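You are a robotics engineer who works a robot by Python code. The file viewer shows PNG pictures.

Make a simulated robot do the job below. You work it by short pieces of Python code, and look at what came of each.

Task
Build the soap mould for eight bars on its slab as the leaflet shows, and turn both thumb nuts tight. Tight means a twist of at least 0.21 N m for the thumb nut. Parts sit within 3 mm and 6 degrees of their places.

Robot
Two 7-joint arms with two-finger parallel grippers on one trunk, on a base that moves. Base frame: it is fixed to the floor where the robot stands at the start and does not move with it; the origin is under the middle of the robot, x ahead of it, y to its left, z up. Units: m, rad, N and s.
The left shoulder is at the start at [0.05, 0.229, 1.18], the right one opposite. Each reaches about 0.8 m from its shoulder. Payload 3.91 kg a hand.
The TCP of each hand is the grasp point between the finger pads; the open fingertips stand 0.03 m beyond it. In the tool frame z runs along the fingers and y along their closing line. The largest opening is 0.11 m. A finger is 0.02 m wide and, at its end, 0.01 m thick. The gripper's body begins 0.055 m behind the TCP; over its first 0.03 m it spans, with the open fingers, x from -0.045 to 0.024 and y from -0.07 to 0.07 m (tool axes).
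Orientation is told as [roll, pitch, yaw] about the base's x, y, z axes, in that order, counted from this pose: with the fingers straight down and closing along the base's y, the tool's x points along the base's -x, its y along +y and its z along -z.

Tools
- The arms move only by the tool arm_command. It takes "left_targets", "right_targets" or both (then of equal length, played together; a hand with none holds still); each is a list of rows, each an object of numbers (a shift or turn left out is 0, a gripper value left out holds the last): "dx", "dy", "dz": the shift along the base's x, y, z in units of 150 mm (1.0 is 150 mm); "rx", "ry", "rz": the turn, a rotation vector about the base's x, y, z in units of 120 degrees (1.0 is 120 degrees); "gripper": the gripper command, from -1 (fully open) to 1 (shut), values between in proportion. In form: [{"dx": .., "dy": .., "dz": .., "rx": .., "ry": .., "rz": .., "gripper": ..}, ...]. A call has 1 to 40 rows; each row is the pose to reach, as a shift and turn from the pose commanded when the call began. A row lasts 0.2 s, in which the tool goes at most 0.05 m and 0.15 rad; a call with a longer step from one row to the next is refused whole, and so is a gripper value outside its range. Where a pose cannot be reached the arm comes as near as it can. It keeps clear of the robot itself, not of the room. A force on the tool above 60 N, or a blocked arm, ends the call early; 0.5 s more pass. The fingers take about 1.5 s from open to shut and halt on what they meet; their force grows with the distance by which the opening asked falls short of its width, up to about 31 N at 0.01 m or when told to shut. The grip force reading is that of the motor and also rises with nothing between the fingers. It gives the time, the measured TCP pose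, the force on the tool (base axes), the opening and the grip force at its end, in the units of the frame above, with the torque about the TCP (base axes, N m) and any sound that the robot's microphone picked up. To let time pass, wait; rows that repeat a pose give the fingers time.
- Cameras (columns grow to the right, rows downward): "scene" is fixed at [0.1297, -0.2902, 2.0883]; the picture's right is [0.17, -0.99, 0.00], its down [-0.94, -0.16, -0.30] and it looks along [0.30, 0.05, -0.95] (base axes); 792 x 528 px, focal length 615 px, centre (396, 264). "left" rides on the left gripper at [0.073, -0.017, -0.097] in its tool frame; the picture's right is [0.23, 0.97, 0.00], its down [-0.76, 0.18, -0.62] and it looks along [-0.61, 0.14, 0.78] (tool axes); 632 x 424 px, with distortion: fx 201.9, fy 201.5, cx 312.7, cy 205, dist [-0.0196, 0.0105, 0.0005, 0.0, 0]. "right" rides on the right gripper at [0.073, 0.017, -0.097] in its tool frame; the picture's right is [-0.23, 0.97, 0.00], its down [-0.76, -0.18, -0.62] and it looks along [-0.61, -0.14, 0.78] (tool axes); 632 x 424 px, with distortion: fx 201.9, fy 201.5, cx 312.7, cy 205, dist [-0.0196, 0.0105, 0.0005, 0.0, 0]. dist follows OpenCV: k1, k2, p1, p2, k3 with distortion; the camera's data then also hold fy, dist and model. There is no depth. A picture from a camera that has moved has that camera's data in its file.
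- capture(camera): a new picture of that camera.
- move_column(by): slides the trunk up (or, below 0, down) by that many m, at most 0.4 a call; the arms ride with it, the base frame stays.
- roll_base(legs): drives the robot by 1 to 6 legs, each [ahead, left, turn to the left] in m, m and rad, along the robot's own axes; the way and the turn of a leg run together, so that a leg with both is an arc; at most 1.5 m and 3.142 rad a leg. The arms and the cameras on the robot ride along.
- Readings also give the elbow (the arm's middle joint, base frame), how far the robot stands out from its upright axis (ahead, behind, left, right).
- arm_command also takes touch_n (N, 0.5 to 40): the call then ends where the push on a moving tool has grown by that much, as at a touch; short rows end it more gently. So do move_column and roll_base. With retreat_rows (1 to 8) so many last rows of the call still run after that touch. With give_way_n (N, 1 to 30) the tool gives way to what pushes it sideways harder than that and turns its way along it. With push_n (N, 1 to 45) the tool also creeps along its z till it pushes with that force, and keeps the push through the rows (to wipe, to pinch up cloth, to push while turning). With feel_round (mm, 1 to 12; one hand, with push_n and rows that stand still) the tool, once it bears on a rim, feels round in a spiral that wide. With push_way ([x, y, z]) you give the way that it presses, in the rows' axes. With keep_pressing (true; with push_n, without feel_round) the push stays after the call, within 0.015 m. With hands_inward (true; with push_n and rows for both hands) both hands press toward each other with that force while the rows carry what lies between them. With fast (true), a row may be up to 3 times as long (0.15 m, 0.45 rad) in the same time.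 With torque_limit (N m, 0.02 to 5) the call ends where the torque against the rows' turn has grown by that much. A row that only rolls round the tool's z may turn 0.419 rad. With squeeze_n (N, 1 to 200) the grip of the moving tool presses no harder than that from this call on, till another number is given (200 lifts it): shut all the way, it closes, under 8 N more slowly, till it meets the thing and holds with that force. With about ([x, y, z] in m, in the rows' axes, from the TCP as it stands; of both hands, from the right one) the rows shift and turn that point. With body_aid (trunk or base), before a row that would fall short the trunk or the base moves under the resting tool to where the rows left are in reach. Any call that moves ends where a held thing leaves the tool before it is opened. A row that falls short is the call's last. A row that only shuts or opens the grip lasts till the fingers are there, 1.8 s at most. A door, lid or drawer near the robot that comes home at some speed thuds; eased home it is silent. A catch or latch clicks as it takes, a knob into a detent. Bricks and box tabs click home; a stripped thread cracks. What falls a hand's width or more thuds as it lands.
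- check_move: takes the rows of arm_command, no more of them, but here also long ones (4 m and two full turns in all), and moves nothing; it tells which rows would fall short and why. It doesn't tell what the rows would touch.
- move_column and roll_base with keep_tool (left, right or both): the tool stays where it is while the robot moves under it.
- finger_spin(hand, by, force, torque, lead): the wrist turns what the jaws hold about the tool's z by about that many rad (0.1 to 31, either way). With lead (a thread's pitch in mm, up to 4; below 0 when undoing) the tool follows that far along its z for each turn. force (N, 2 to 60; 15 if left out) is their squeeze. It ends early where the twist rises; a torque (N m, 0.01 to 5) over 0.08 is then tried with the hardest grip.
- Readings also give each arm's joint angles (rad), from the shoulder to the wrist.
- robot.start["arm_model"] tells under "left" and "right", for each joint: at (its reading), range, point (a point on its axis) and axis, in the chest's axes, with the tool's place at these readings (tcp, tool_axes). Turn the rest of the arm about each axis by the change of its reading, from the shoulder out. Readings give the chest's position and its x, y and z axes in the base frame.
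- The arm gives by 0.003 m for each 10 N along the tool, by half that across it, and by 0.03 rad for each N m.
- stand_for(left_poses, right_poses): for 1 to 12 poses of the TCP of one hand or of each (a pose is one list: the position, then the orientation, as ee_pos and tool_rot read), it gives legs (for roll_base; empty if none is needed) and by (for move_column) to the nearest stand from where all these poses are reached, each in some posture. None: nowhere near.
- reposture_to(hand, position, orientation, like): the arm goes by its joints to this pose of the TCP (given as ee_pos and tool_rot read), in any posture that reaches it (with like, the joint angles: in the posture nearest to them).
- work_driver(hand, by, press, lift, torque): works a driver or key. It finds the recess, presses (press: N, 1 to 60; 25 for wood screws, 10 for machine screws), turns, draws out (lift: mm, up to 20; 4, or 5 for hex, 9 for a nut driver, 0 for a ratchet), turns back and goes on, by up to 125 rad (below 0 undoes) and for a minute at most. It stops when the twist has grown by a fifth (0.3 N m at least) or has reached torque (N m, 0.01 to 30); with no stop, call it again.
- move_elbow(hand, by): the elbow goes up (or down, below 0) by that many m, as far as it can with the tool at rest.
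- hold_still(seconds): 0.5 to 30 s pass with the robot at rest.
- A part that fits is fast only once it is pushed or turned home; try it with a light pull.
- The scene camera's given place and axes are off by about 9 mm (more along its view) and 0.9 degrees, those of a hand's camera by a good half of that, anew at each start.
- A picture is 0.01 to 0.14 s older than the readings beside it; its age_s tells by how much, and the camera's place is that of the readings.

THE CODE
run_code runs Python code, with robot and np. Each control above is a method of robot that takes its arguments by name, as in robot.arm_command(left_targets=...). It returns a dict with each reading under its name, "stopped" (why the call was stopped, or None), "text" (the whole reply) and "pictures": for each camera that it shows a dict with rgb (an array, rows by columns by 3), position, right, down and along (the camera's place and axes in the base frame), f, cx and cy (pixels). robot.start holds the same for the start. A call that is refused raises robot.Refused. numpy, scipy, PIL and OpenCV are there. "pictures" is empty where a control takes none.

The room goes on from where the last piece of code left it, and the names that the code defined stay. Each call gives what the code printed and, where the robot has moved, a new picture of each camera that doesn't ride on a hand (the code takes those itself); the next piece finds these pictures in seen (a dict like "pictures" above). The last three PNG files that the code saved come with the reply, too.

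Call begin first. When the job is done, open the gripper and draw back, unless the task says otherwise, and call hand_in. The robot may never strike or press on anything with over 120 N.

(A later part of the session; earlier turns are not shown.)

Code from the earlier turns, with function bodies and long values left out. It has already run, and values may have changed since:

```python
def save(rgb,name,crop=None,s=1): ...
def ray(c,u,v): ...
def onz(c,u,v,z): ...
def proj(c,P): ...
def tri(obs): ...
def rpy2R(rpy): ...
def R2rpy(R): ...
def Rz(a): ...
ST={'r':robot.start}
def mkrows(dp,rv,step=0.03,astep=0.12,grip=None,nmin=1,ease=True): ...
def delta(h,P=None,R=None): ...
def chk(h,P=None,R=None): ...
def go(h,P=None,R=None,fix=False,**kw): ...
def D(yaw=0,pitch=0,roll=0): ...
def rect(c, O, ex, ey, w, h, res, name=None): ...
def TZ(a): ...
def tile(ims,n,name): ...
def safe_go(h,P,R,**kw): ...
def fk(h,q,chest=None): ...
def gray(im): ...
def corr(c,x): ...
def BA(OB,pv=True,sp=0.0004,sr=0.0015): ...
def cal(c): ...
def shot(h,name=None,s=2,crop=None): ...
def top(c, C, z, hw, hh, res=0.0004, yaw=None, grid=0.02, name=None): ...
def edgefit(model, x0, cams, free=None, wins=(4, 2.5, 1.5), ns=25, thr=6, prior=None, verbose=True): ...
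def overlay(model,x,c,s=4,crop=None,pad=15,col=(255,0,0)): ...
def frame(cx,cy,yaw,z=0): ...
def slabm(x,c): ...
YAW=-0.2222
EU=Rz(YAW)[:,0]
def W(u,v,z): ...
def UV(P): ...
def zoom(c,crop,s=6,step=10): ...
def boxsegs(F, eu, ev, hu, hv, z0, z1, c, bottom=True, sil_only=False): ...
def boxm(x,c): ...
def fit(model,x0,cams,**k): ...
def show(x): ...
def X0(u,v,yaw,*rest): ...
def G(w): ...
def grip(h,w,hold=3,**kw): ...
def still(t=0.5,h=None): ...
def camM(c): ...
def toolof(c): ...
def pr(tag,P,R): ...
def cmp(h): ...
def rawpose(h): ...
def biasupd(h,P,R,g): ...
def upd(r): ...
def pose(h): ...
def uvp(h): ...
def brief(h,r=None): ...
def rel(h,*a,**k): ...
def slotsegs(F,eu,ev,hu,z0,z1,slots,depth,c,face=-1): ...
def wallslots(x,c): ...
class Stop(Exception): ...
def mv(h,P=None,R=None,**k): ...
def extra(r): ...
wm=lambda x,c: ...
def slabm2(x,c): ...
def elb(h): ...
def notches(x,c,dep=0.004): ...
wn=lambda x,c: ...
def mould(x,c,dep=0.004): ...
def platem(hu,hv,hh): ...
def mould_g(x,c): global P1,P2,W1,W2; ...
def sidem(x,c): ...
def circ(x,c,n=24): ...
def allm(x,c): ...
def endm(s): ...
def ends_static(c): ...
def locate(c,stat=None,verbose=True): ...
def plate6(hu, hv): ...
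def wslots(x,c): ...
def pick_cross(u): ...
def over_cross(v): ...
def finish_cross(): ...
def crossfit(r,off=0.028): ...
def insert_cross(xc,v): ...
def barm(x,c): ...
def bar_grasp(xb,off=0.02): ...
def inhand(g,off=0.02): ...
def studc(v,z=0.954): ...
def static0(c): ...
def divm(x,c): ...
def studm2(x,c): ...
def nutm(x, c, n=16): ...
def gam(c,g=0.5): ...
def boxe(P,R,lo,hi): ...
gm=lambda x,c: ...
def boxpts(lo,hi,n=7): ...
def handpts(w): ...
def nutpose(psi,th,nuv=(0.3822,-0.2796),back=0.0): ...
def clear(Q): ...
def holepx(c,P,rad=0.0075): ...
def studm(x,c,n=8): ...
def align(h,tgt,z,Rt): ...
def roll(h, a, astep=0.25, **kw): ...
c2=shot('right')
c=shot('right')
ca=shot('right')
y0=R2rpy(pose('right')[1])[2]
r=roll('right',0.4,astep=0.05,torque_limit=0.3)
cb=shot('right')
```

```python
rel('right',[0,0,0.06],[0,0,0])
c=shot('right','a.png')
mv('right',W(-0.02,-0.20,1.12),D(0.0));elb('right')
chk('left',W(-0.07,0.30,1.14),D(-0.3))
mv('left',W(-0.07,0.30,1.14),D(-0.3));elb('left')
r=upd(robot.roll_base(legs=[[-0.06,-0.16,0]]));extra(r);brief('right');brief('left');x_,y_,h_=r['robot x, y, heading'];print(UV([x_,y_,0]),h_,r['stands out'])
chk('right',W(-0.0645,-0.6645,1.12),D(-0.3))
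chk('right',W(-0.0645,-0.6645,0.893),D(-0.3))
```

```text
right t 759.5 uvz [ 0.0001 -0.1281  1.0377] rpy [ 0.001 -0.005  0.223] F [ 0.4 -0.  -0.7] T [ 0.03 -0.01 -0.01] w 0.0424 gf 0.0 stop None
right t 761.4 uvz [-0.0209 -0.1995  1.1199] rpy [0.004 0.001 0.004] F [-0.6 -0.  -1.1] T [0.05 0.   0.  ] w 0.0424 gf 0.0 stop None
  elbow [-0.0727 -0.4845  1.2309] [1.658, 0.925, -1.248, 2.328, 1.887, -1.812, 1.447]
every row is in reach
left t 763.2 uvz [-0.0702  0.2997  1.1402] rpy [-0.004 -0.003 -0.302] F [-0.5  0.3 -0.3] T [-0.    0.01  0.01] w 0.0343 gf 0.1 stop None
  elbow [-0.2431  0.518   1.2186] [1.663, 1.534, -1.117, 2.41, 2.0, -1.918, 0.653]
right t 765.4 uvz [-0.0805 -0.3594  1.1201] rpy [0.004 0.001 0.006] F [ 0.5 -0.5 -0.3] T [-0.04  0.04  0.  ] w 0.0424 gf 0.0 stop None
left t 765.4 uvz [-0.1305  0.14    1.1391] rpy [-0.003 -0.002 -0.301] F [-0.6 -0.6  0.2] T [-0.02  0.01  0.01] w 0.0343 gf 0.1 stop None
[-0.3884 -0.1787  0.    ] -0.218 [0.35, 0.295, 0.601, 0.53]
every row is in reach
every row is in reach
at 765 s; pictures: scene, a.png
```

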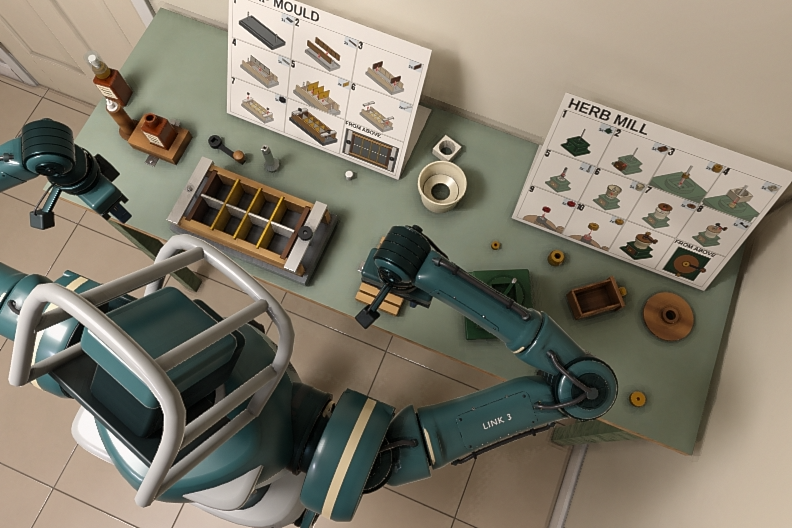

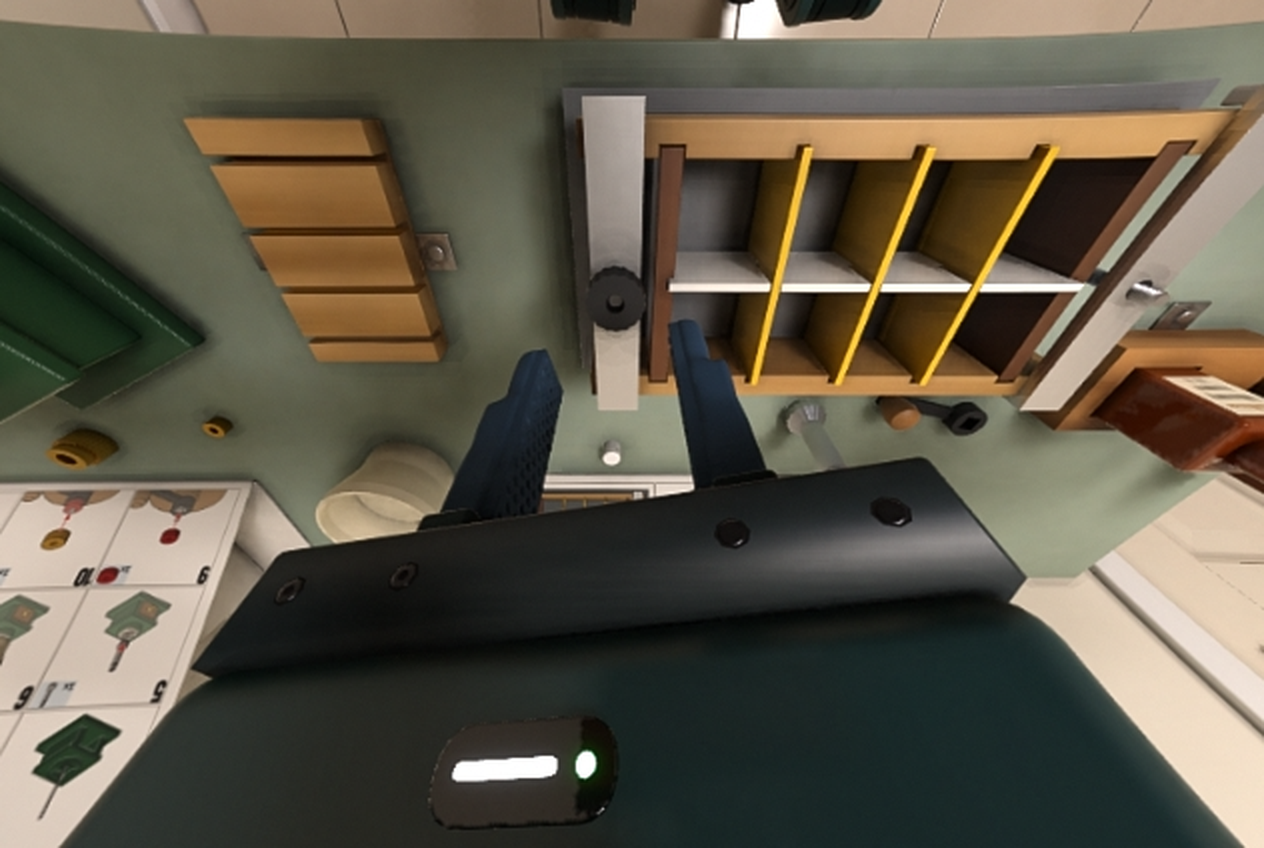

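```python
mv('right',W(-0.0645,-0.6645,1.12),D(-0.3));elb('right')
mv('right',W(-0.0645,-0.6645,0.975),D(-0.3));elb('right')
c1=shot('right','a.png')
P=W(-0.0645,-0.6645,0.8746);x0=np.array([P[0],P[1],0.8746,0.0137,0.0041,0.0124])
x=fit(nutm,x0,[gam(c1)],free=[0,1],wins=(5,3,1.5),thr=4);print(UV(x[:3]))
tile([overlay(nutm,x,gam(c1),500,pad=30)],1,'b.png')
```

```text
right t 768.4 uvz [-0.0661 -0.6652  1.12  ] rpy [-0.    -0.    -0.306] F [ 0.4  0.4 -0.2] T [ 0.01 -0.01  0.02] w 0.0424 gf 0.1 stop None
  elbow [-0.3486 -0.7213  1.217 ] [1.491, 1.667, -1.161, 1.908, 1.689, -1.878, 0.565]
right t 770.2 uvz [-0.0639 -0.6645  0.9744] rpy [ 0.001 -0.    -0.296] F [0.3 0.8 0.1] T [0.04 0.03 0.01] w 0.0424 gf 0.0 stop None
  elbow [-0.3551 -0.7184  1.2157] [1.262, 1.702, -1.422, 1.951, 1.548, -1.408, 0.548]
n 52 med res 0.297 x [ 0.3437 -0.564   0.8746  0.0137  0.0041  0.0124]
[-0.0651 -0.6643  0.8746]
at 770 s; pictures: scene, a.png, b.png
```

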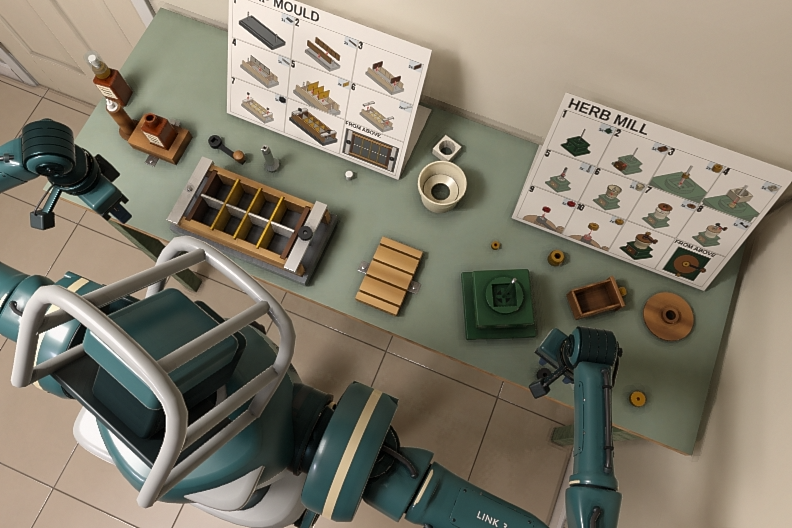

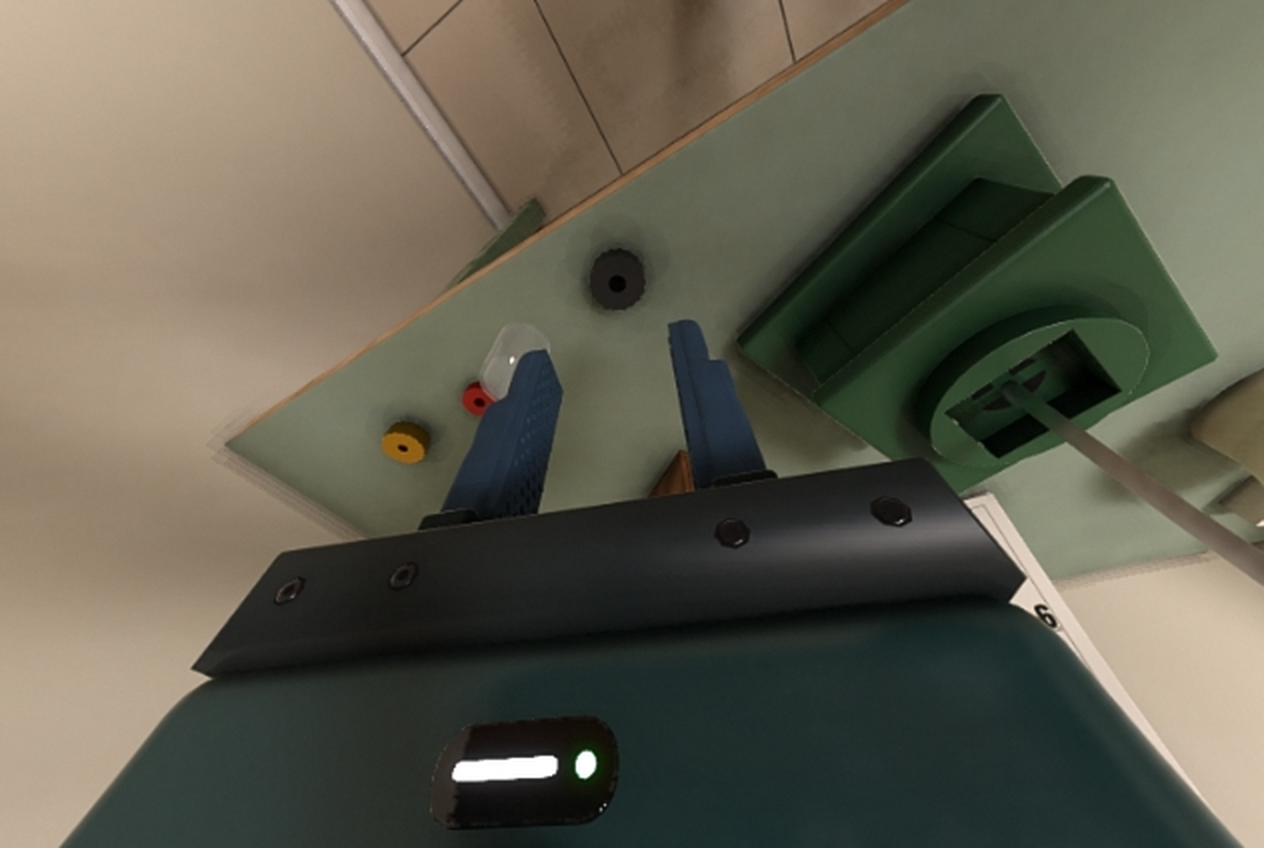

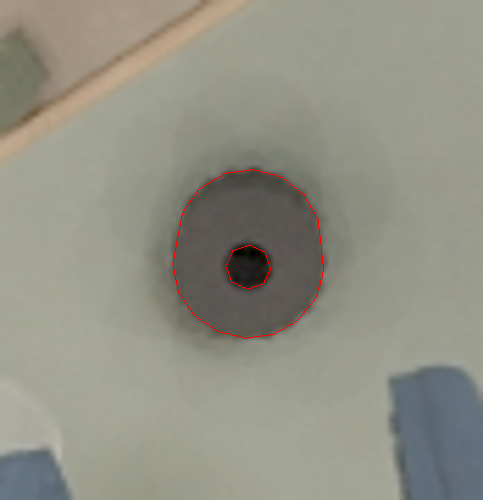

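```python
print('mill corner',UV(onz(c1,815/2,400/2,0.93)),'cap',UV(onz(c1,515/2,360/2,0.885)))
grip('right',0.04)
mv('right',W(-0.0652,-0.6643,0.92),D(-0.3))
c2=shot('right');x=fit(nutm,x,[gam(c2)],free=[0,1],wins=(4,2,1.2),thr=4);q=UV(x[:3]);print(q)
P,R=pose('right');d=np.r_[x[:2]-P[:2],0.8945-P[2]]-0.0005*EU
r=rel('right',d,[0,0,0],step=0.01,touch_n=4);assert not r['stopped']
ca=shot('right')
grip('right',0.0,squeeze_n=8);cb=shot('right')
grip('right',0.038)
roll('right',-np.pi/2,astep=0.15)
cc_=shot('right')
tile([zoom(gam(k),(240,130,390,260),3) for k in (ca,cb,cc_)],3,'a.png')
```

```text
mill corner [ 0.0071 -0.6032  0.93  ] cap [-0.0591 -0.7315  0.885 ]
right t 771.0 uvz [-0.0639 -0.6645  0.9744] rpy [ 0.001 -0.    -0.296] F [ 0.1  0.4 -0.1] T [-0.01 -0.05 -0.01] w 0.0396 gf 0.1 stop None
right t 771.8 uvz [-0.0652 -0.6646  0.9202] rpy [ 0.     0.001 -0.296] F [-0.2  0.2  0.3] T [ 0.01 -0.01 -0.04] w 0.0396 gf 0.1 stop None
n 68 med res 0.307 x [ 0.3435 -0.5622  0.8746  0.0137  0.0041  0.0124]
[-0.0657 -0.6627  0.8746]
right t 773.3 uvz [-0.0661 -0.6622  0.8952] rpy [ 0.     0.    -0.297] F [-0.6  0.5 -0.1] T [-0.01  0.07 -0.03] w 0.0396 gf 0.0 stop None
right t 774.9 uvz [-0.0663 -0.6623  0.8953] rpy [ 0.     0.    -0.303] F [ 0.  -0.   0.1] T [0.03 0.02 0.  ] w 0.027 gf 7.4 stop None
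right t 775.9 uvz [-0.0663 -0.6623  0.8953] rpy [ 0.     0.    -0.303] F [-0.1  0.  -0.2] T [ 0.01 -0.04 -0.02] w 0.0379 gf 0.0 stop None
right t 778.5 uvz [-0.0671 -0.6626  0.8951] rpy [0.003 0.001 1.274] F [0.1 0.1 0.9] T [ 0.   -0.01  0.01] w 0.0379 gf 0.1 stop None
at 778 s; pictures: scene, a.png
```

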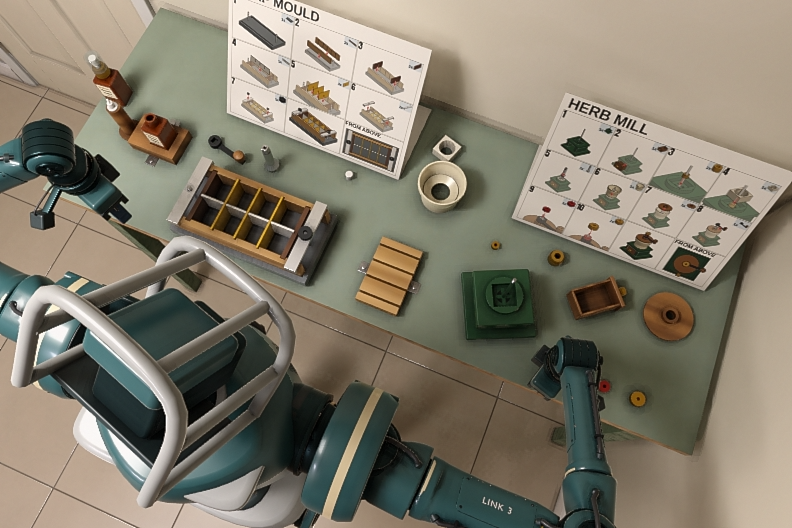

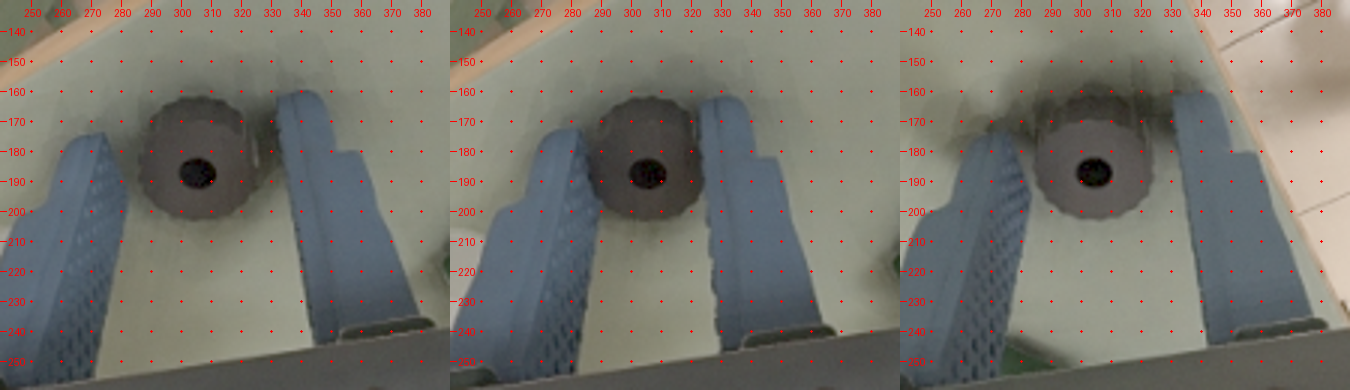

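```python
grip('right',0.0,squeeze_n=200)
cg=shot('right');Pg,Rg=pose('right');print('grip z',Pg[2])
rel('right',[0,0,0.22],[0,0,0])
mv('right',W(-0.075,-0.36,1.12),D(0.9));elb('right')
r=upd(robot.roll_base(legs=[[0,0.22,0]]));extra(r);brief('right');brief('left');x_,y_,h_=r['robot x, y, heading'];print(UV([x_,y_,0]),h_,r['stands out'])
cl=shot('right')
tile([zoom(gam(k),(240,130,390,260),4) for k in (cg,cl)],2,'a.png')
for yw in (0.9,2.5): chk('right',W(0.0005,0.1282,0.98),D(yw))
```

```text
right t 779.4 uvz [-0.0671 -0.6626  0.8951] rpy [0.003 0.001 1.274] F [-0.3 -0.2 -0.3] T [0.   0.   0.01] w 0.0265 gf 30.8 stop None
grip z 0.8951150809839411
right t 781.8 uvz [-0.0674 -0.6629  1.1157] rpy [ 0.002 -0.     1.275] F [ 1.3 -0.4 -2. ] T [0.01 0.   0.  ] w 0.0265 gf 30.8 stop None
right t 784.9 uvz [-0.0746 -0.3586  1.1192] rpy [-0.001 -0.001  0.899] F [ 0.1  0.6 -0.5] T [-0.    0.01 -0.01] w 0.0265 gf 30.4 stop None
  elbow [-0.135  -0.6413  1.2345] [1.67, 0.913, -1.267, 2.299, 1.874, -1.81, 0.532]
right t 787.5 uvz [-0.0748 -0.1396  1.1189] rpy [-0.002 -0.001  0.897] F [ 0.3  0.1 -0.1] T [0.   0.   0.02] w 0.0265 gf 30.8 stop None
left t 787.5 uvz [-0.1313  0.3591  1.1391] rpy [-0.003 -0.001 -0.303] F [0.7 0.1 0.4] T [-0.01 -0.04  0.02] w 0.0343 gf 0.1 stop None
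[-0.3872  0.0364  0.    ] -0.223 [0.371, 0.295, 0.601, 0.528]
every row is in reach
every row is in reach
at 788 s; pictures: scene, a.png
```

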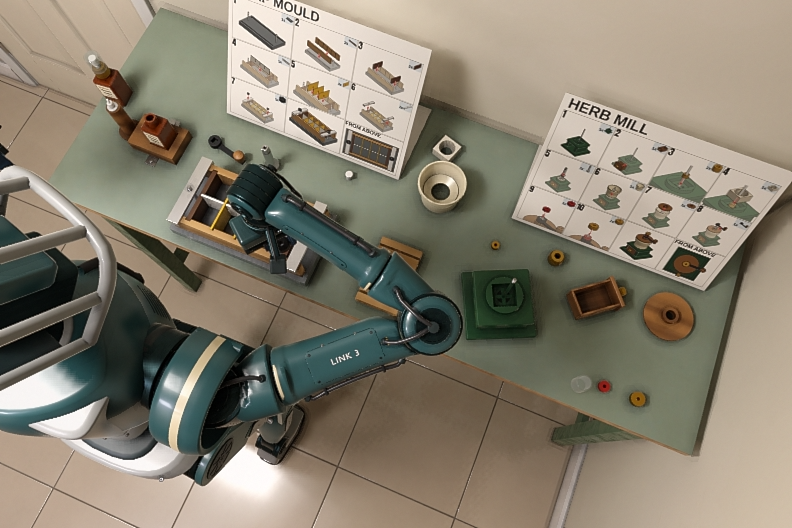

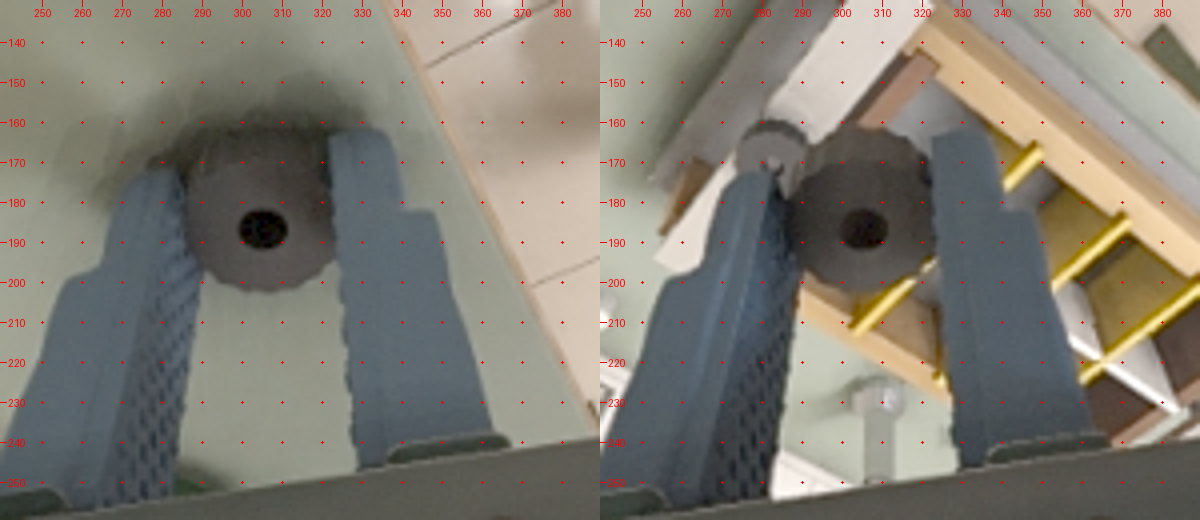

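```python
r=upd(robot.roll_base(legs=[[0.04,0.05,0]]));extra(r)
mv('right',W(0.0005,0.1282,1.06),D(1.6));elb('right')
mv('right',W(0.0005,0.1282,1.022),D(1.6));elb('right')
c=shot('right','a.png');l=locate(c);pr('tool',*toolof(l))
xs=np.r_[W(0.0005,0.1282,0.954),0.004]
tile([overlay(studm,xs,k,500,pad=30) for k in (c,l)],2,'b.png')
print({k:v for k,v in ST['r'].items() if 'allow' in k})
```

```text
right t 791.3 uvz [0.0007 0.1282 1.059 ] rpy [-0.    -0.006  1.603] F [-0.2 -0.6  0.4] T [ 0.01 -0.01 -0.05] w 0.0265 gf 30.3 stop None
  elbow [ 0.0134 -0.1689  1.2098] [1.573, 0.161, -1.438, 1.838, 1.607, -1.693, 0.075]
right t 792.2 uvz [-0.0002  0.1265  1.0211] rpy [-0.002  0.003  1.602] F [ 0.  -0.5 -0.4] T [0.   0.03 0.03] w 0.0265 gf 30.8 stop None
  elbow [ 0.0105 -0.1715  1.1911] [1.511, 0.166, -1.501, 1.85, 1.529, -1.648, 0.077]
  locate right [-0.71  4.32  2.51] [-10.5  -3.4  -6.8]
  tool  [0.0001 0.1253 1.0203] [-0.0005 -0.0089  1.606 ]
{"right joints allow a turn about the tool's z of": [2.967, -2.967]}
at 792 s; pictures: scene, a.png, b.png
```

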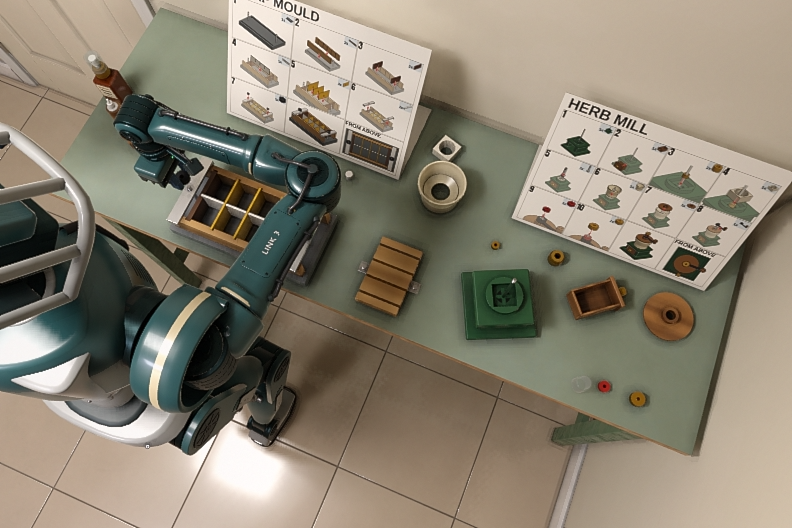

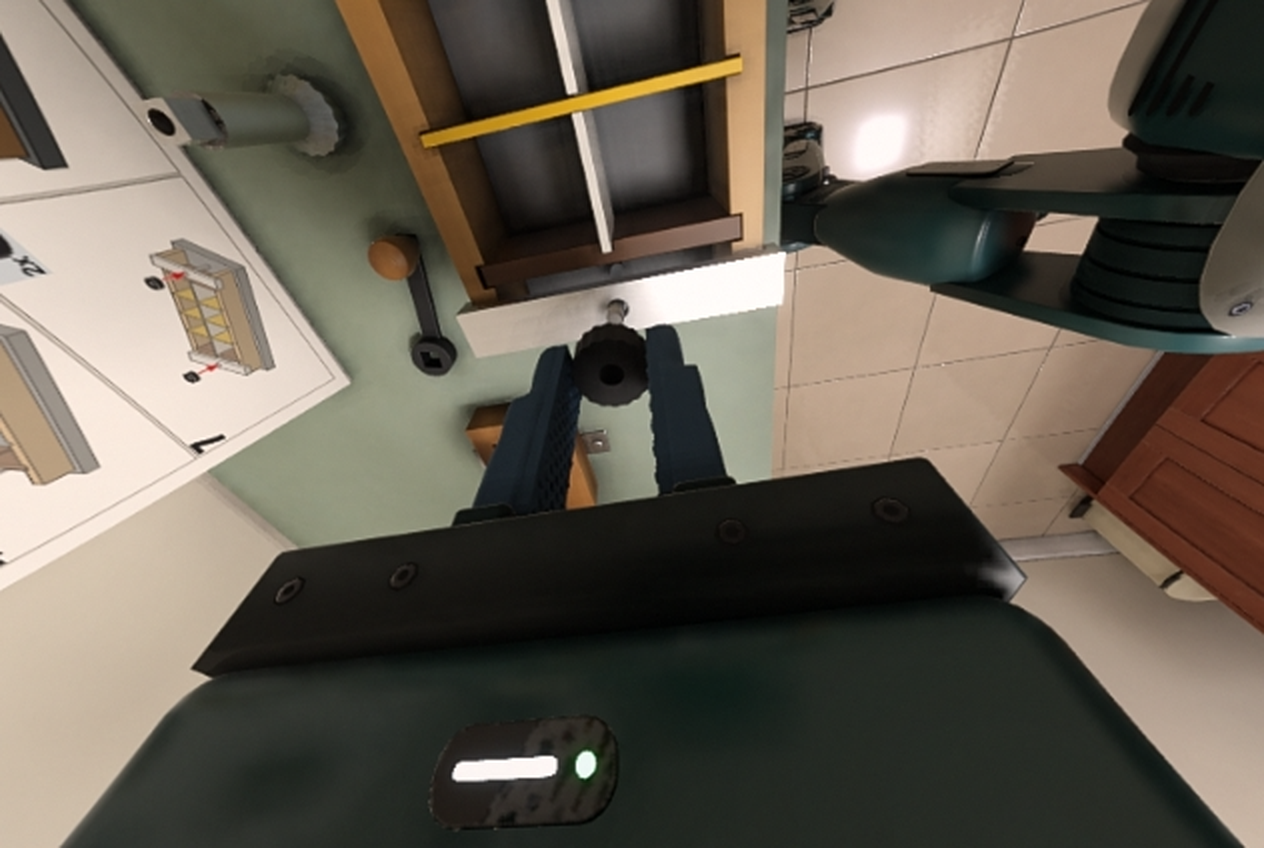

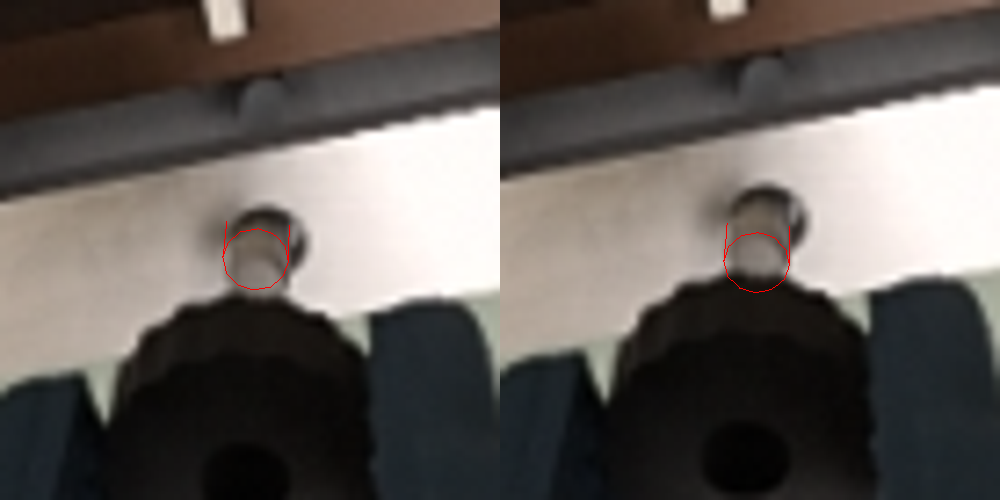

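```python
align('right',(0.0005,0.1282),1.005,D(1.6))
align('right',(0.0005,0.1282),0.996,D(1.6))
c=shot('right');l=locate(c,verbose=False);P,R=toolof(l);pr('loc',P,R)
d=W(0.0005,0.1282,0)-P;d[2]=0;print(d)
assert np.linalg.norm(d)<0.002
rel('right',d*0.7+[0,0,-0.003],[0,0,0],step=0.0015,ease=False,touch_n=3)
rel('right',[0,0,-0.016],[0,0,0],step=0.0015,ease=False,touch_n=3)
c=shot('right');l=locate(c,verbose=False);P,R=toolof(l);pr('loc',P,R)
tile([zoom(gam(k),(240,130,390,260),4) for k in (c,)],1,'b.png')
```

```text
loc   [0.     0.1254 1.0203] [-0.0008 -0.0082  1.6059]
right t 793.0 uvz [0.0013 0.1301 1.006 ] rpy [0.006 0.004 1.592] F [0.1 0.4 0.4] T [ 0.03 -0.01 -0.01] w 0.0265 gf 31.2 stop None
  loc   [0.0015 0.129  1.0046] [ 0.007  -0.0041  1.5959]
right t 793.5 uvz [-0.0007  0.1295  0.9973] rpy [-0.003  0.002  1.602] F [-0.3  0.1  0.2] T [ 0.01 -0.01  0.01] w 0.0265 gf 30.5 stop None
  loc   [-0.0005  0.1291  0.9953] [-0.0007 -0.0007  1.6049]
[ 0.0008 -0.0011  0.    ]
right t 794.4 uvz [0.0003 0.1289 0.9941] rpy [-0.003  0.003  1.601] F [ 0.6 -0.3  0.1] T [ 0.01  0.02 -0.02] w 0.0265 gf 31.0 stop None
right t 796.9 uvz [0.0005 0.1292 0.9828] rpy [-0.004  0.003  1.602] F [-1.  -0.2  0.4] T [-0.02  0.04  0.01] w 0.0265 gf 30.9 stop stopped in row 10 (right hand): the force on the tool changed by as much as was asked; the commanded pose now lies on the row's line, as far along as the tool got
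  loc   [0.0005 0.1288 0.9807] [0.0008 0.0021 1.6036]
at 797 s; pictures: scene, b.png
```

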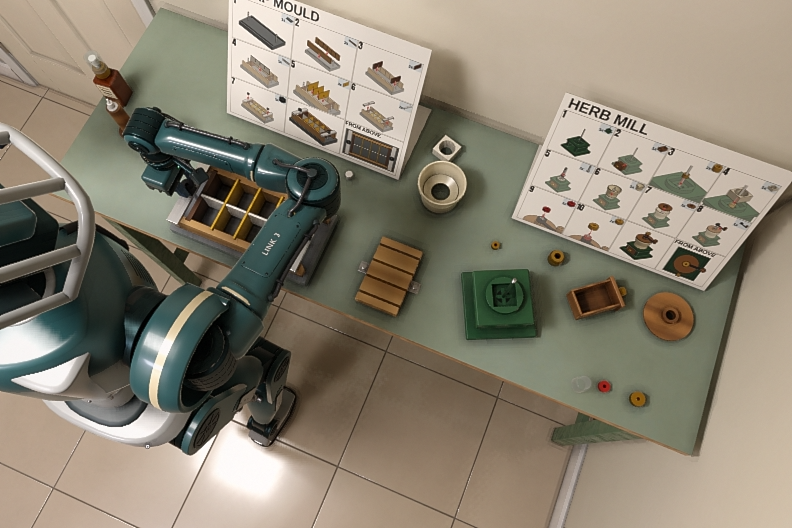

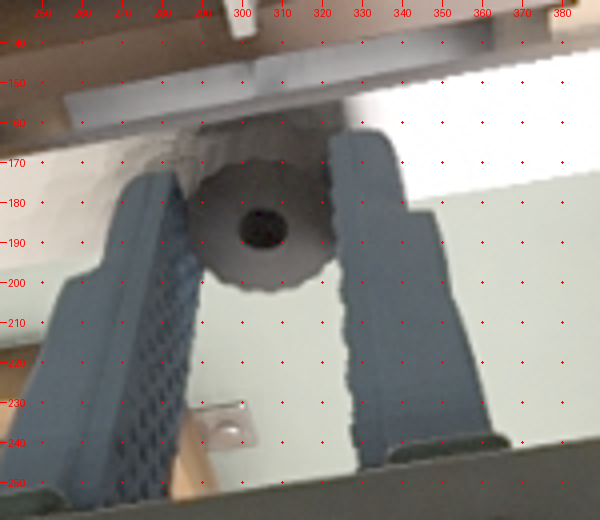

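```python
r=roll('right',2.7,push_n=4,torque_limit=0.2)
print(r['right_joint angles'])
still(0.5);brief('right')
c=shot('right');l=locate(c,verbose=False);pr('loc',*toolof(l))
r=rel('right',[0,0,0.003],[0,0,0],step=0.0015,ease=False,touch_n=6)
tile([zoom(gam(c),(240,130,390,260),4)],1,'b.png')
```

```text
right t 799.5 uvz [0.0002 0.1296 0.9821] rpy [-0.003 -0.    -1.097] F [-1.   1.3  3.6] T [-0.05  0.01  0.02] w 0.0265 gf 30.6 stop None
[1.262, 0.145, -1.389, 1.831, 1.309, -1.775, 2.726]
right t 800.1 uvz [-0.0003  0.1295  0.9814] rpy [-0.005  0.001 -1.099] F [-0.6  2.   4.1] T [-0.06  0.05  0.02] w 0.0265 gf 31.3 stop None
  loc   [0.0021 0.1291 0.9834] [-0.0075  0.0201 -1.0978]
right t 800.7 uvz [0.0001 0.1295 0.982 ] rpy [-0.006  0.    -1.098] F [-0.2  4.  -2.9] T [-0.04  0.03 -0.02] w 0.0265 gf 31.2 stop None
at 801 s; pictures: scene, b.png
```

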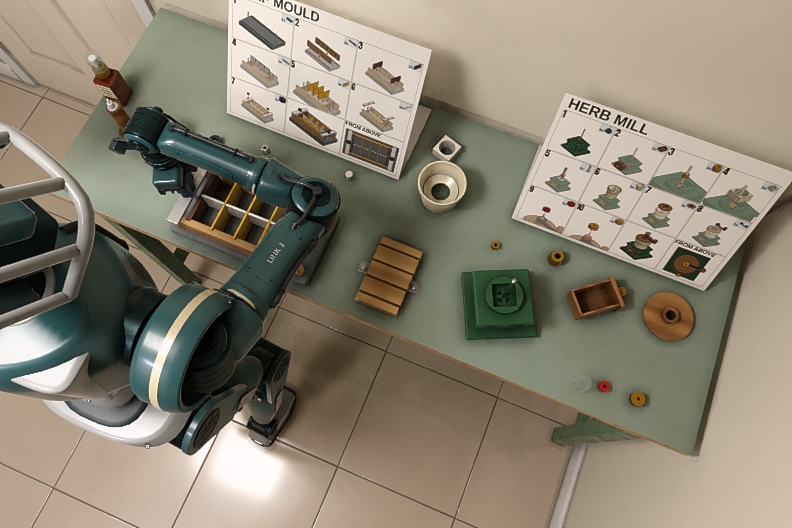

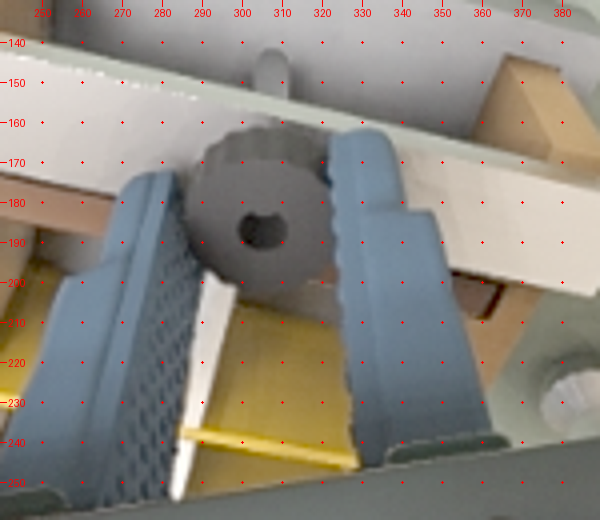

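```python
grip('right',0.038)
roll('right',-2.7)
mv('right',W(0.0001,0.1292,0.980),D(1.6))
grip('right',0.0,squeeze_n=15)
r=upd(robot.finger_spin(hand='right',by=18,force=15,torque=0.3,lead=1.0));brief('right');extra(r)
c=shot('right');l=locate(c,verbose=False);pr('loc',*toolof(l))
tile([zoom(gam(k),(240,130,390,260),4) for k in (c,)],1,'b.png')
```

```text
right t 802.1 uvz [0.0006 0.1296 0.982 ] rpy [-0.007 -0.001 -1.1  ] F [0.  0.3 0.2] T [ 0.01 -0.01  0.  ] w 0.0382 gf 0.0 stop None
right t 804.7 uvz [-0.0004  0.1287  0.9828] rpy [-0.006 -0.002  1.607] F [-0.7  0.3 -0.9] T [ 0.02  0.04 -0.03] w 0.0382 gf 0.0 stop None
right t 805.2 uvz [0.     0.1288 0.9803] rpy [0.003 0.001 1.596] F [0.5 0.2 0.3] T [0.02 0.01 0.01] w 0.0382 gf 0.1 stop None
right t 806.5 uvz [-0.0009  0.1292  0.9798] rpy [0.007 0.001 1.598] F [-1.4 -0.5 -0.2] T [0.02 0.02 0.  ] w 0.0269 gf 14.4 stop None
right t 864.1 uvz [-0.0002  0.1292  0.9775] rpy [ 0.011  0.011 -0.7  ] F [-0.1 -0.1  0. ] T [0.04 0.03 0.  ] w 0.0419 gf 0.0 stop None
   >> fingers rolled: 17.994 | strokes: 7
  loc   [0.0014 0.1284 0.9762] [ 0.0008  0.0208 -0.6991]
at 864 s; pictures: scene, b.png
```

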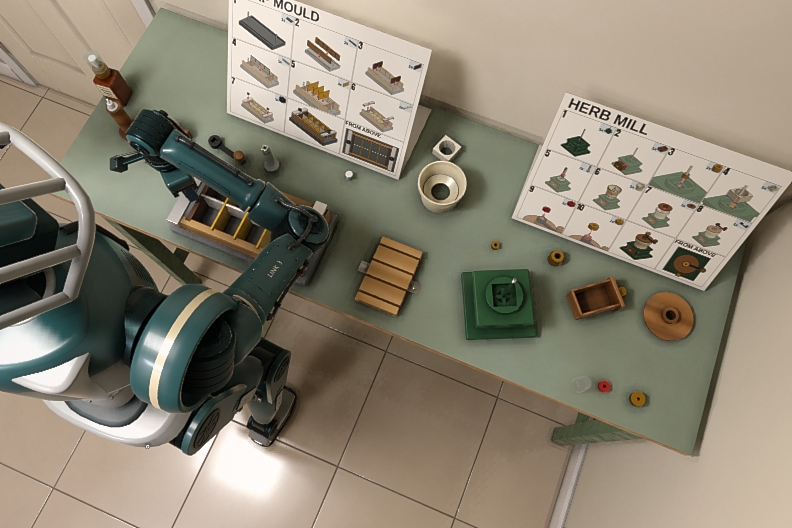

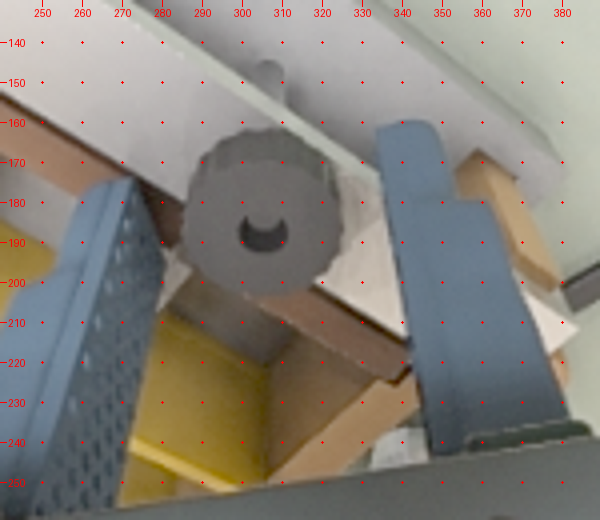

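```python
elb('right')
if ST['r']['right_elbow'][2]<1.14:
    r=upd(robot.move_elbow(hand='right',by=0.05));brief('right');elb('right')
def stroke(y0=3.0,n=8,goal=0.33):
    P,R=pose('right');ycur=(R2rpy(R)[2]-YAW+2.0)%(2*np.pi)-2.0
    roll('right',ycur-y0)
    mv('right',W(0.0000,0.1290,0.9800),D(y0));rel('right',[0,0,-0.002],[0,0,0],quiet=True)
    grip('right',0.0,squeeze_n=200)
    for i in range(n):
        r=roll('right',0.45,astep=0.1,torque_limit=0.3)
        if r['stopped'] or r['right_torque'][2]>goal: return True
    return False
done=stroke();print(done);elb('right')
c=shot('right');tile([zoom(gam(k),(240,130,390,260),4) for k in (c,)],1,'b.png')
```

```text
elbow [-0.0329 -0.1448  1.0423] [0.993, 0.077, -1.147, 1.841, 1.059, -2.011, 2.215]
right t 864.9 uvz [-0.0016  0.1293  0.9793] rpy [ 0.011  0.009 -0.702] F [ 0.3 -0.4 -0.2] T [ 0.   -0.01  0.  ] w 0.0419 gf 0.0 stop None
  elbow [-0.0129 -0.1612  1.0902] [1.162, 0.14, -1.312, 1.843, 1.22, -1.84, 2.299]
right t 868.3 uvz [0.0002 0.1287 0.9781] rpy [0.014 0.011 3.006] F [ 0.2 -0.4  0.4] T [-0.01 -0.01 -0.01] w 0.0419 gf 0.1 stop None
right t 868.7 uvz [-0.0015  0.1294  0.9801] rpy [-0.004  0.001  2.999] F [ 0.7 -0.9  1.2] T [ 0.   -0.02 -0.01] w 0.0419 gf 0.1 stop None
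right t 870.4 uvz [-0.0011  0.1299  0.9784] rpy [-0.004  0.     2.998] F [-0.4  1.4 -0.1] T [0.05 0.   0.  ] w 0.0268 gf 31.0 stop None
right t 871.8 uvz [-0.0008  0.1306  0.9782] rpy [-0.005 -0.001  2.548] F [-0.2  2.5 -0.5] T [ 0.01 -0.01  0.01] w 0.0268 gf 30.5 stop None
right t 873.2 uvz [-0.0005  0.1301  0.9777] rpy [-0.003  0.     2.1  ] F [-1.   4.3  0.1] T [-0.05  0.02  0.04] w 0.0268 gf 30.8 stop None
right t 874.5 uvz [-0.0004  0.1306  0.9782] rpy [-0.004 -0.003  1.65 ] F [1.3 3.8 0. ] T [-0.06 -0.02  0.02] w 0.0268 gf 31.1 stop None
right t 875.8 uvz [0.0005 0.1302 0.9783] rpy [-0.005 -0.005  1.197] F [ 1.7  4.  -0.4] T [0.03 0.08 0.02] w 0.0268 gf 31.5 stop None
right t 877.1 uvz [0.0004 0.129  0.9783] rpy [-0.001 -0.004  0.745] F [0.9 3.9 0.6] T [-0.07 -0.02  0.02] w 0.0268 gf 30.9 stop None
right t 878.4 uvz [0.0004 0.1295 0.978 ] rpy [-0.001 -0.003  0.293] F [ 3.5  3.  -0.1] T [ 0.05 -0.02  0.03] w 0.0268 gf 31.2 stop None
right t 879.7 uvz [0.0011 0.1287 0.9778] rpy [-0.002 -0.002 -0.158] F [ 2.2  1.9 -0.7] T [0.03 0.02 0.07] w 0.0268 gf 31.1 stop None
right t 881.0 uvz [0.0016 0.1287 0.9772] rpy [-0.    -0.003 -0.608] F [1.7 1.8 0. ] T [0.03 0.01 0.05] w 0.0268 gf 30.9 stop None
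False
  elbow [ 0.0014 -0.1686  1.1189] [1.276, 0.152, -1.415, 1.833, 1.312, -1.749, 2.241]
at 881 s; pictures: scene, b.png
```

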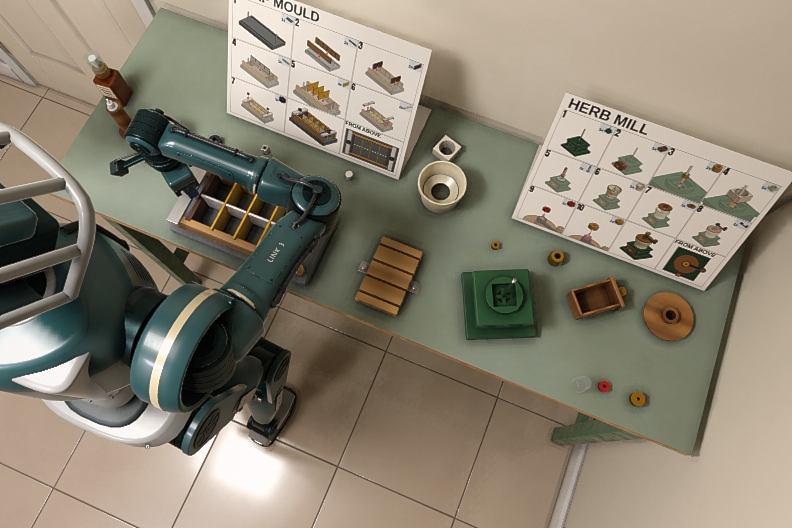

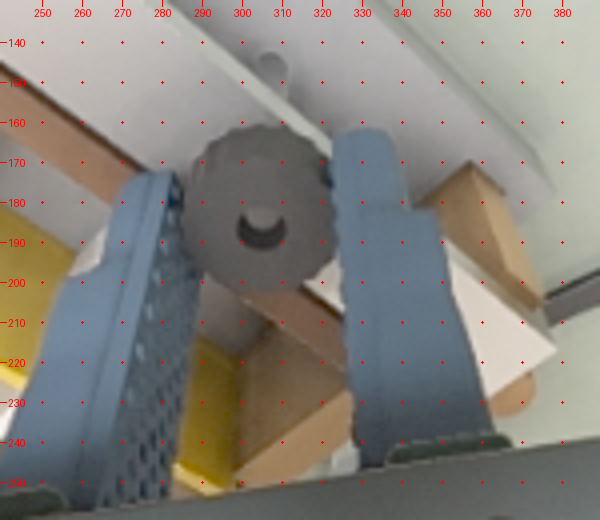

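```python
grip('right',0.04)
def stroke(y0=2.6,n=8,goal=0.33):
    P,R=pose('right');ycur=(R2rpy(R)[2]-YAW+2.0)%(2*np.pi)-2.0
    roll('right',ycur-y0)
    mv('right',W(0.0005,0.1295,0.9800),D(y0));rel('right',[0,0,-0.002],[0,0,0],quiet=True)
    grip('right',0.0,squeeze_n=200)
    for i in range(n):
        r=roll('right',0.4,astep=0.1,torque_limit=0.3)
        if r['stopped'] or r['right_torque'][2]>goal: return True
    return False
done=stroke();print(done);elb('right')
grip('right',0.042)
c=shot('right');tile([zoom(gam(k),(240,130,390,260),4) for k in (c,)],1,'b.png')
```

```text
right t 881.9 uvz [0.0001 0.1286 0.9778] rpy [-0.002 -0.003 -0.609] F [ 0.7  0.6 -0.5] T [ 0.   -0.01  0.01] w 0.0405 gf 0.2 stop None
right t 885.0 uvz [-0.0015  0.1299  0.9775] rpy [-0.    -0.     2.604] F [ 0.3  0.4 -0.1] T [ 0.   -0.02  0.04] w 0.0405 gf 0.1 stop None
right t 885.6 uvz [0.0018 0.1292 0.9804] rpy [-0.001  0.001  2.603] F [-0.3  0.5 -0.4] T [-0.03  0.   -0.03] w 0.0405 gf 0.1 stop None
right t 887.3 uvz [0.0019 0.1292 0.9781] rpy [-0.    -0.     2.596] F [ 0.2 -0.1 -0.1] T [ 0.02  0.05 -0.01] w 0.0269 gf 31.6 stop None
right t 888.5 uvz [0.0022 0.1283 0.9787] rpy [-0.002  0.001  2.198] F [-0.1 -1.5 -0.1] T [0.03 0.03 0.12] w 0.0269 gf 31.0 stop None
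right t 889.6 uvz [0.0011 0.1285 0.9789] rpy [-0.003  0.002  1.805] F [-2.8 -3.8  0.5] T [-0.01  0.03  0.13] w 0.0269 gf 30.7 stop None
right t 890.9 uvz [0.0005 0.1284 0.9791] rpy [0.001 0.003 1.402] F [-3.3 -2.6  0.2] T [-0.05  0.02  0.19] w 0.0269 gf 31.2 stop None
right t 892.0 uvz [0.0006 0.13   0.9787] rpy [0.003 0.    1.005] F [-5.7  1.1 -0.7] T [ 0.04 -0.01  0.26] w 0.0264 gf 30.7 stop None
right t 893.1 uvz [0.0001 0.1295 0.9774] rpy [0.    0.004 0.607] F [-2.7  2.3  0. ] T [-0.02  0.07  0.26] w 0.0261 gf 31.2 stop None
right t 894.2 uvz [0.     0.1298 0.9776] rpy [0.002 0.002 0.21 ] F [-2.6  3.9  0.3] T [-0.04  0.1   0.31] w 0.0261 gf 30.9 stop None
right t 895.2 uvz [0.0004 0.13   0.9777] rpy [ 0.001  0.008 -0.185] F [-4.   2.4 -0.2] T [0.01 0.05 0.39] w 0.0263 gf 31.2 stop None
True
  elbow [ 0.0018 -0.17    1.1295] [1.297, 0.157, -1.433, 1.829, 1.339, -1.724, 1.819]
right t 896.6 uvz [0.0001 0.1307 0.9777] rpy [ 0.003  0.009 -0.189] F [-0.3  0.2 -0.1] T [0.   0.03 0.02] w 0.0422 gf 0.0 stop None
at 897 s; pictures: scene, b.png
```

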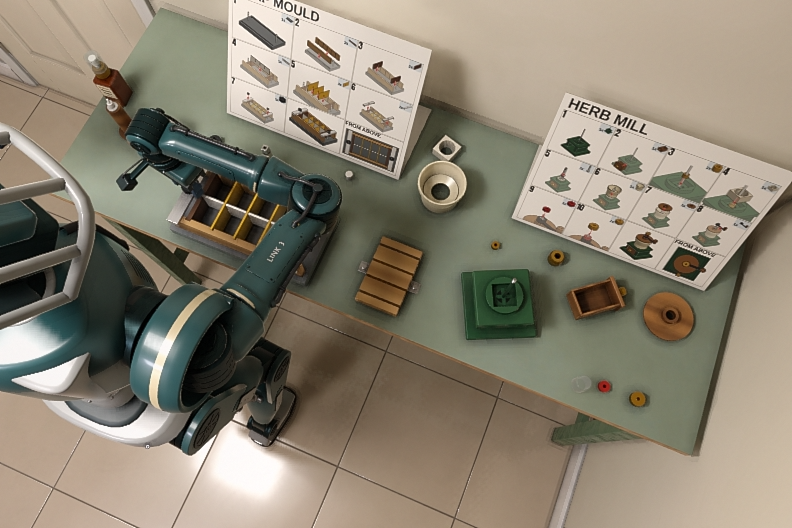

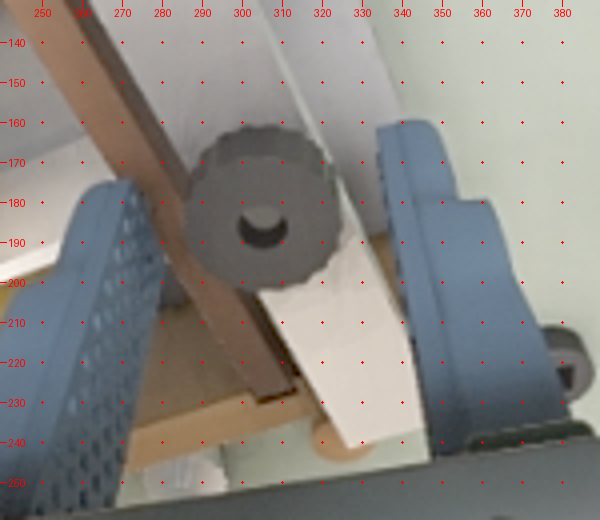

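```python
roll('right',-0.8)
ca=shot('right')
grip('right',0.0)
y0=R2rpy(pose('right')[1])[2]
r=roll('right',0.4,astep=0.05,torque_limit=0.3)
print('turned',y0-R2rpy(pose('right')[1])[2])
grip('right',0.042)
mv('right',None,ca['R'])
cb=shot('right')
tile([zoom(gam(k),(275,150,335,215),8) for k in (ca,cb)],2,'b.png')
rel('right',[0,0,0.07],[0,0,0])
mv('right',W(0.06,0.0,1.08),D(0.22));elb('right')
cf=shot('right','a.png')
```

```text
right t 897.8 uvz [0.0015 0.1292 0.9775] rpy [ 0.    -0.003  0.602] F [-0.5 -0.  -0.6] T [-0.01  0.03  0.01] w 0.0422 gf 0.1 stop None
right t 898.7 uvz [0.0006 0.1304 0.9779] rpy [ 0.003 -0.004  0.606] F [-1.2  2.1  0. ] T [0.04 0.02 0.  ] w 0.0266 gf 30.9 stop None
right t 900.8 uvz [0.0005 0.1317 0.9794] rpy [0.001 0.003 0.373] F [-0.5  0.8 -0.8] T [-0.06  0.02 -0.17] w 0.0262 gf 30.8 stop stopped in row 7 (right hand): the torque grew by the amount asked; the commanded pose is now the measured one
turned 0.23254748350442897
right t 901.7 uvz [0.0005 0.1316 0.9794] rpy [0.001 0.003 0.373] F [0.2 0.2 0.1] T [-0.01 -0.01  0.01] w 0.0421 gf 0.0 stop None
right t 902.5 uvz [-0.0001  0.1309  0.979 ] rpy [ 0.    -0.004  0.605] F [-0.3 -0.1 -0.4] T [-0.01  0.01 -0.02] w 0.0421 gf 0.0 stop None
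right t 903.9 uvz [0.0007 0.1316 1.0493] rpy [ 0.001 -0.007  0.604] F [-0.3 -0.2  0.2] T [ 0.   -0.01  0.01] w 0.0421 gf 0.1 stop None
right t 905.7 uvz [ 0.0605 -0.0028  1.0787] rpy [0.006 0.006 0.225] F [-0.7  0.5  0.3] T [ 0.   -0.01  0.02] w 0.0421 gf 0.0 stop None
  elbow [-0.0201 -0.2829  1.1923] [1.499, 0.539, -1.29, 1.897, 1.597, -1.819, 1.127]
at 906 s; pictures: scene, b.png, a.png
```

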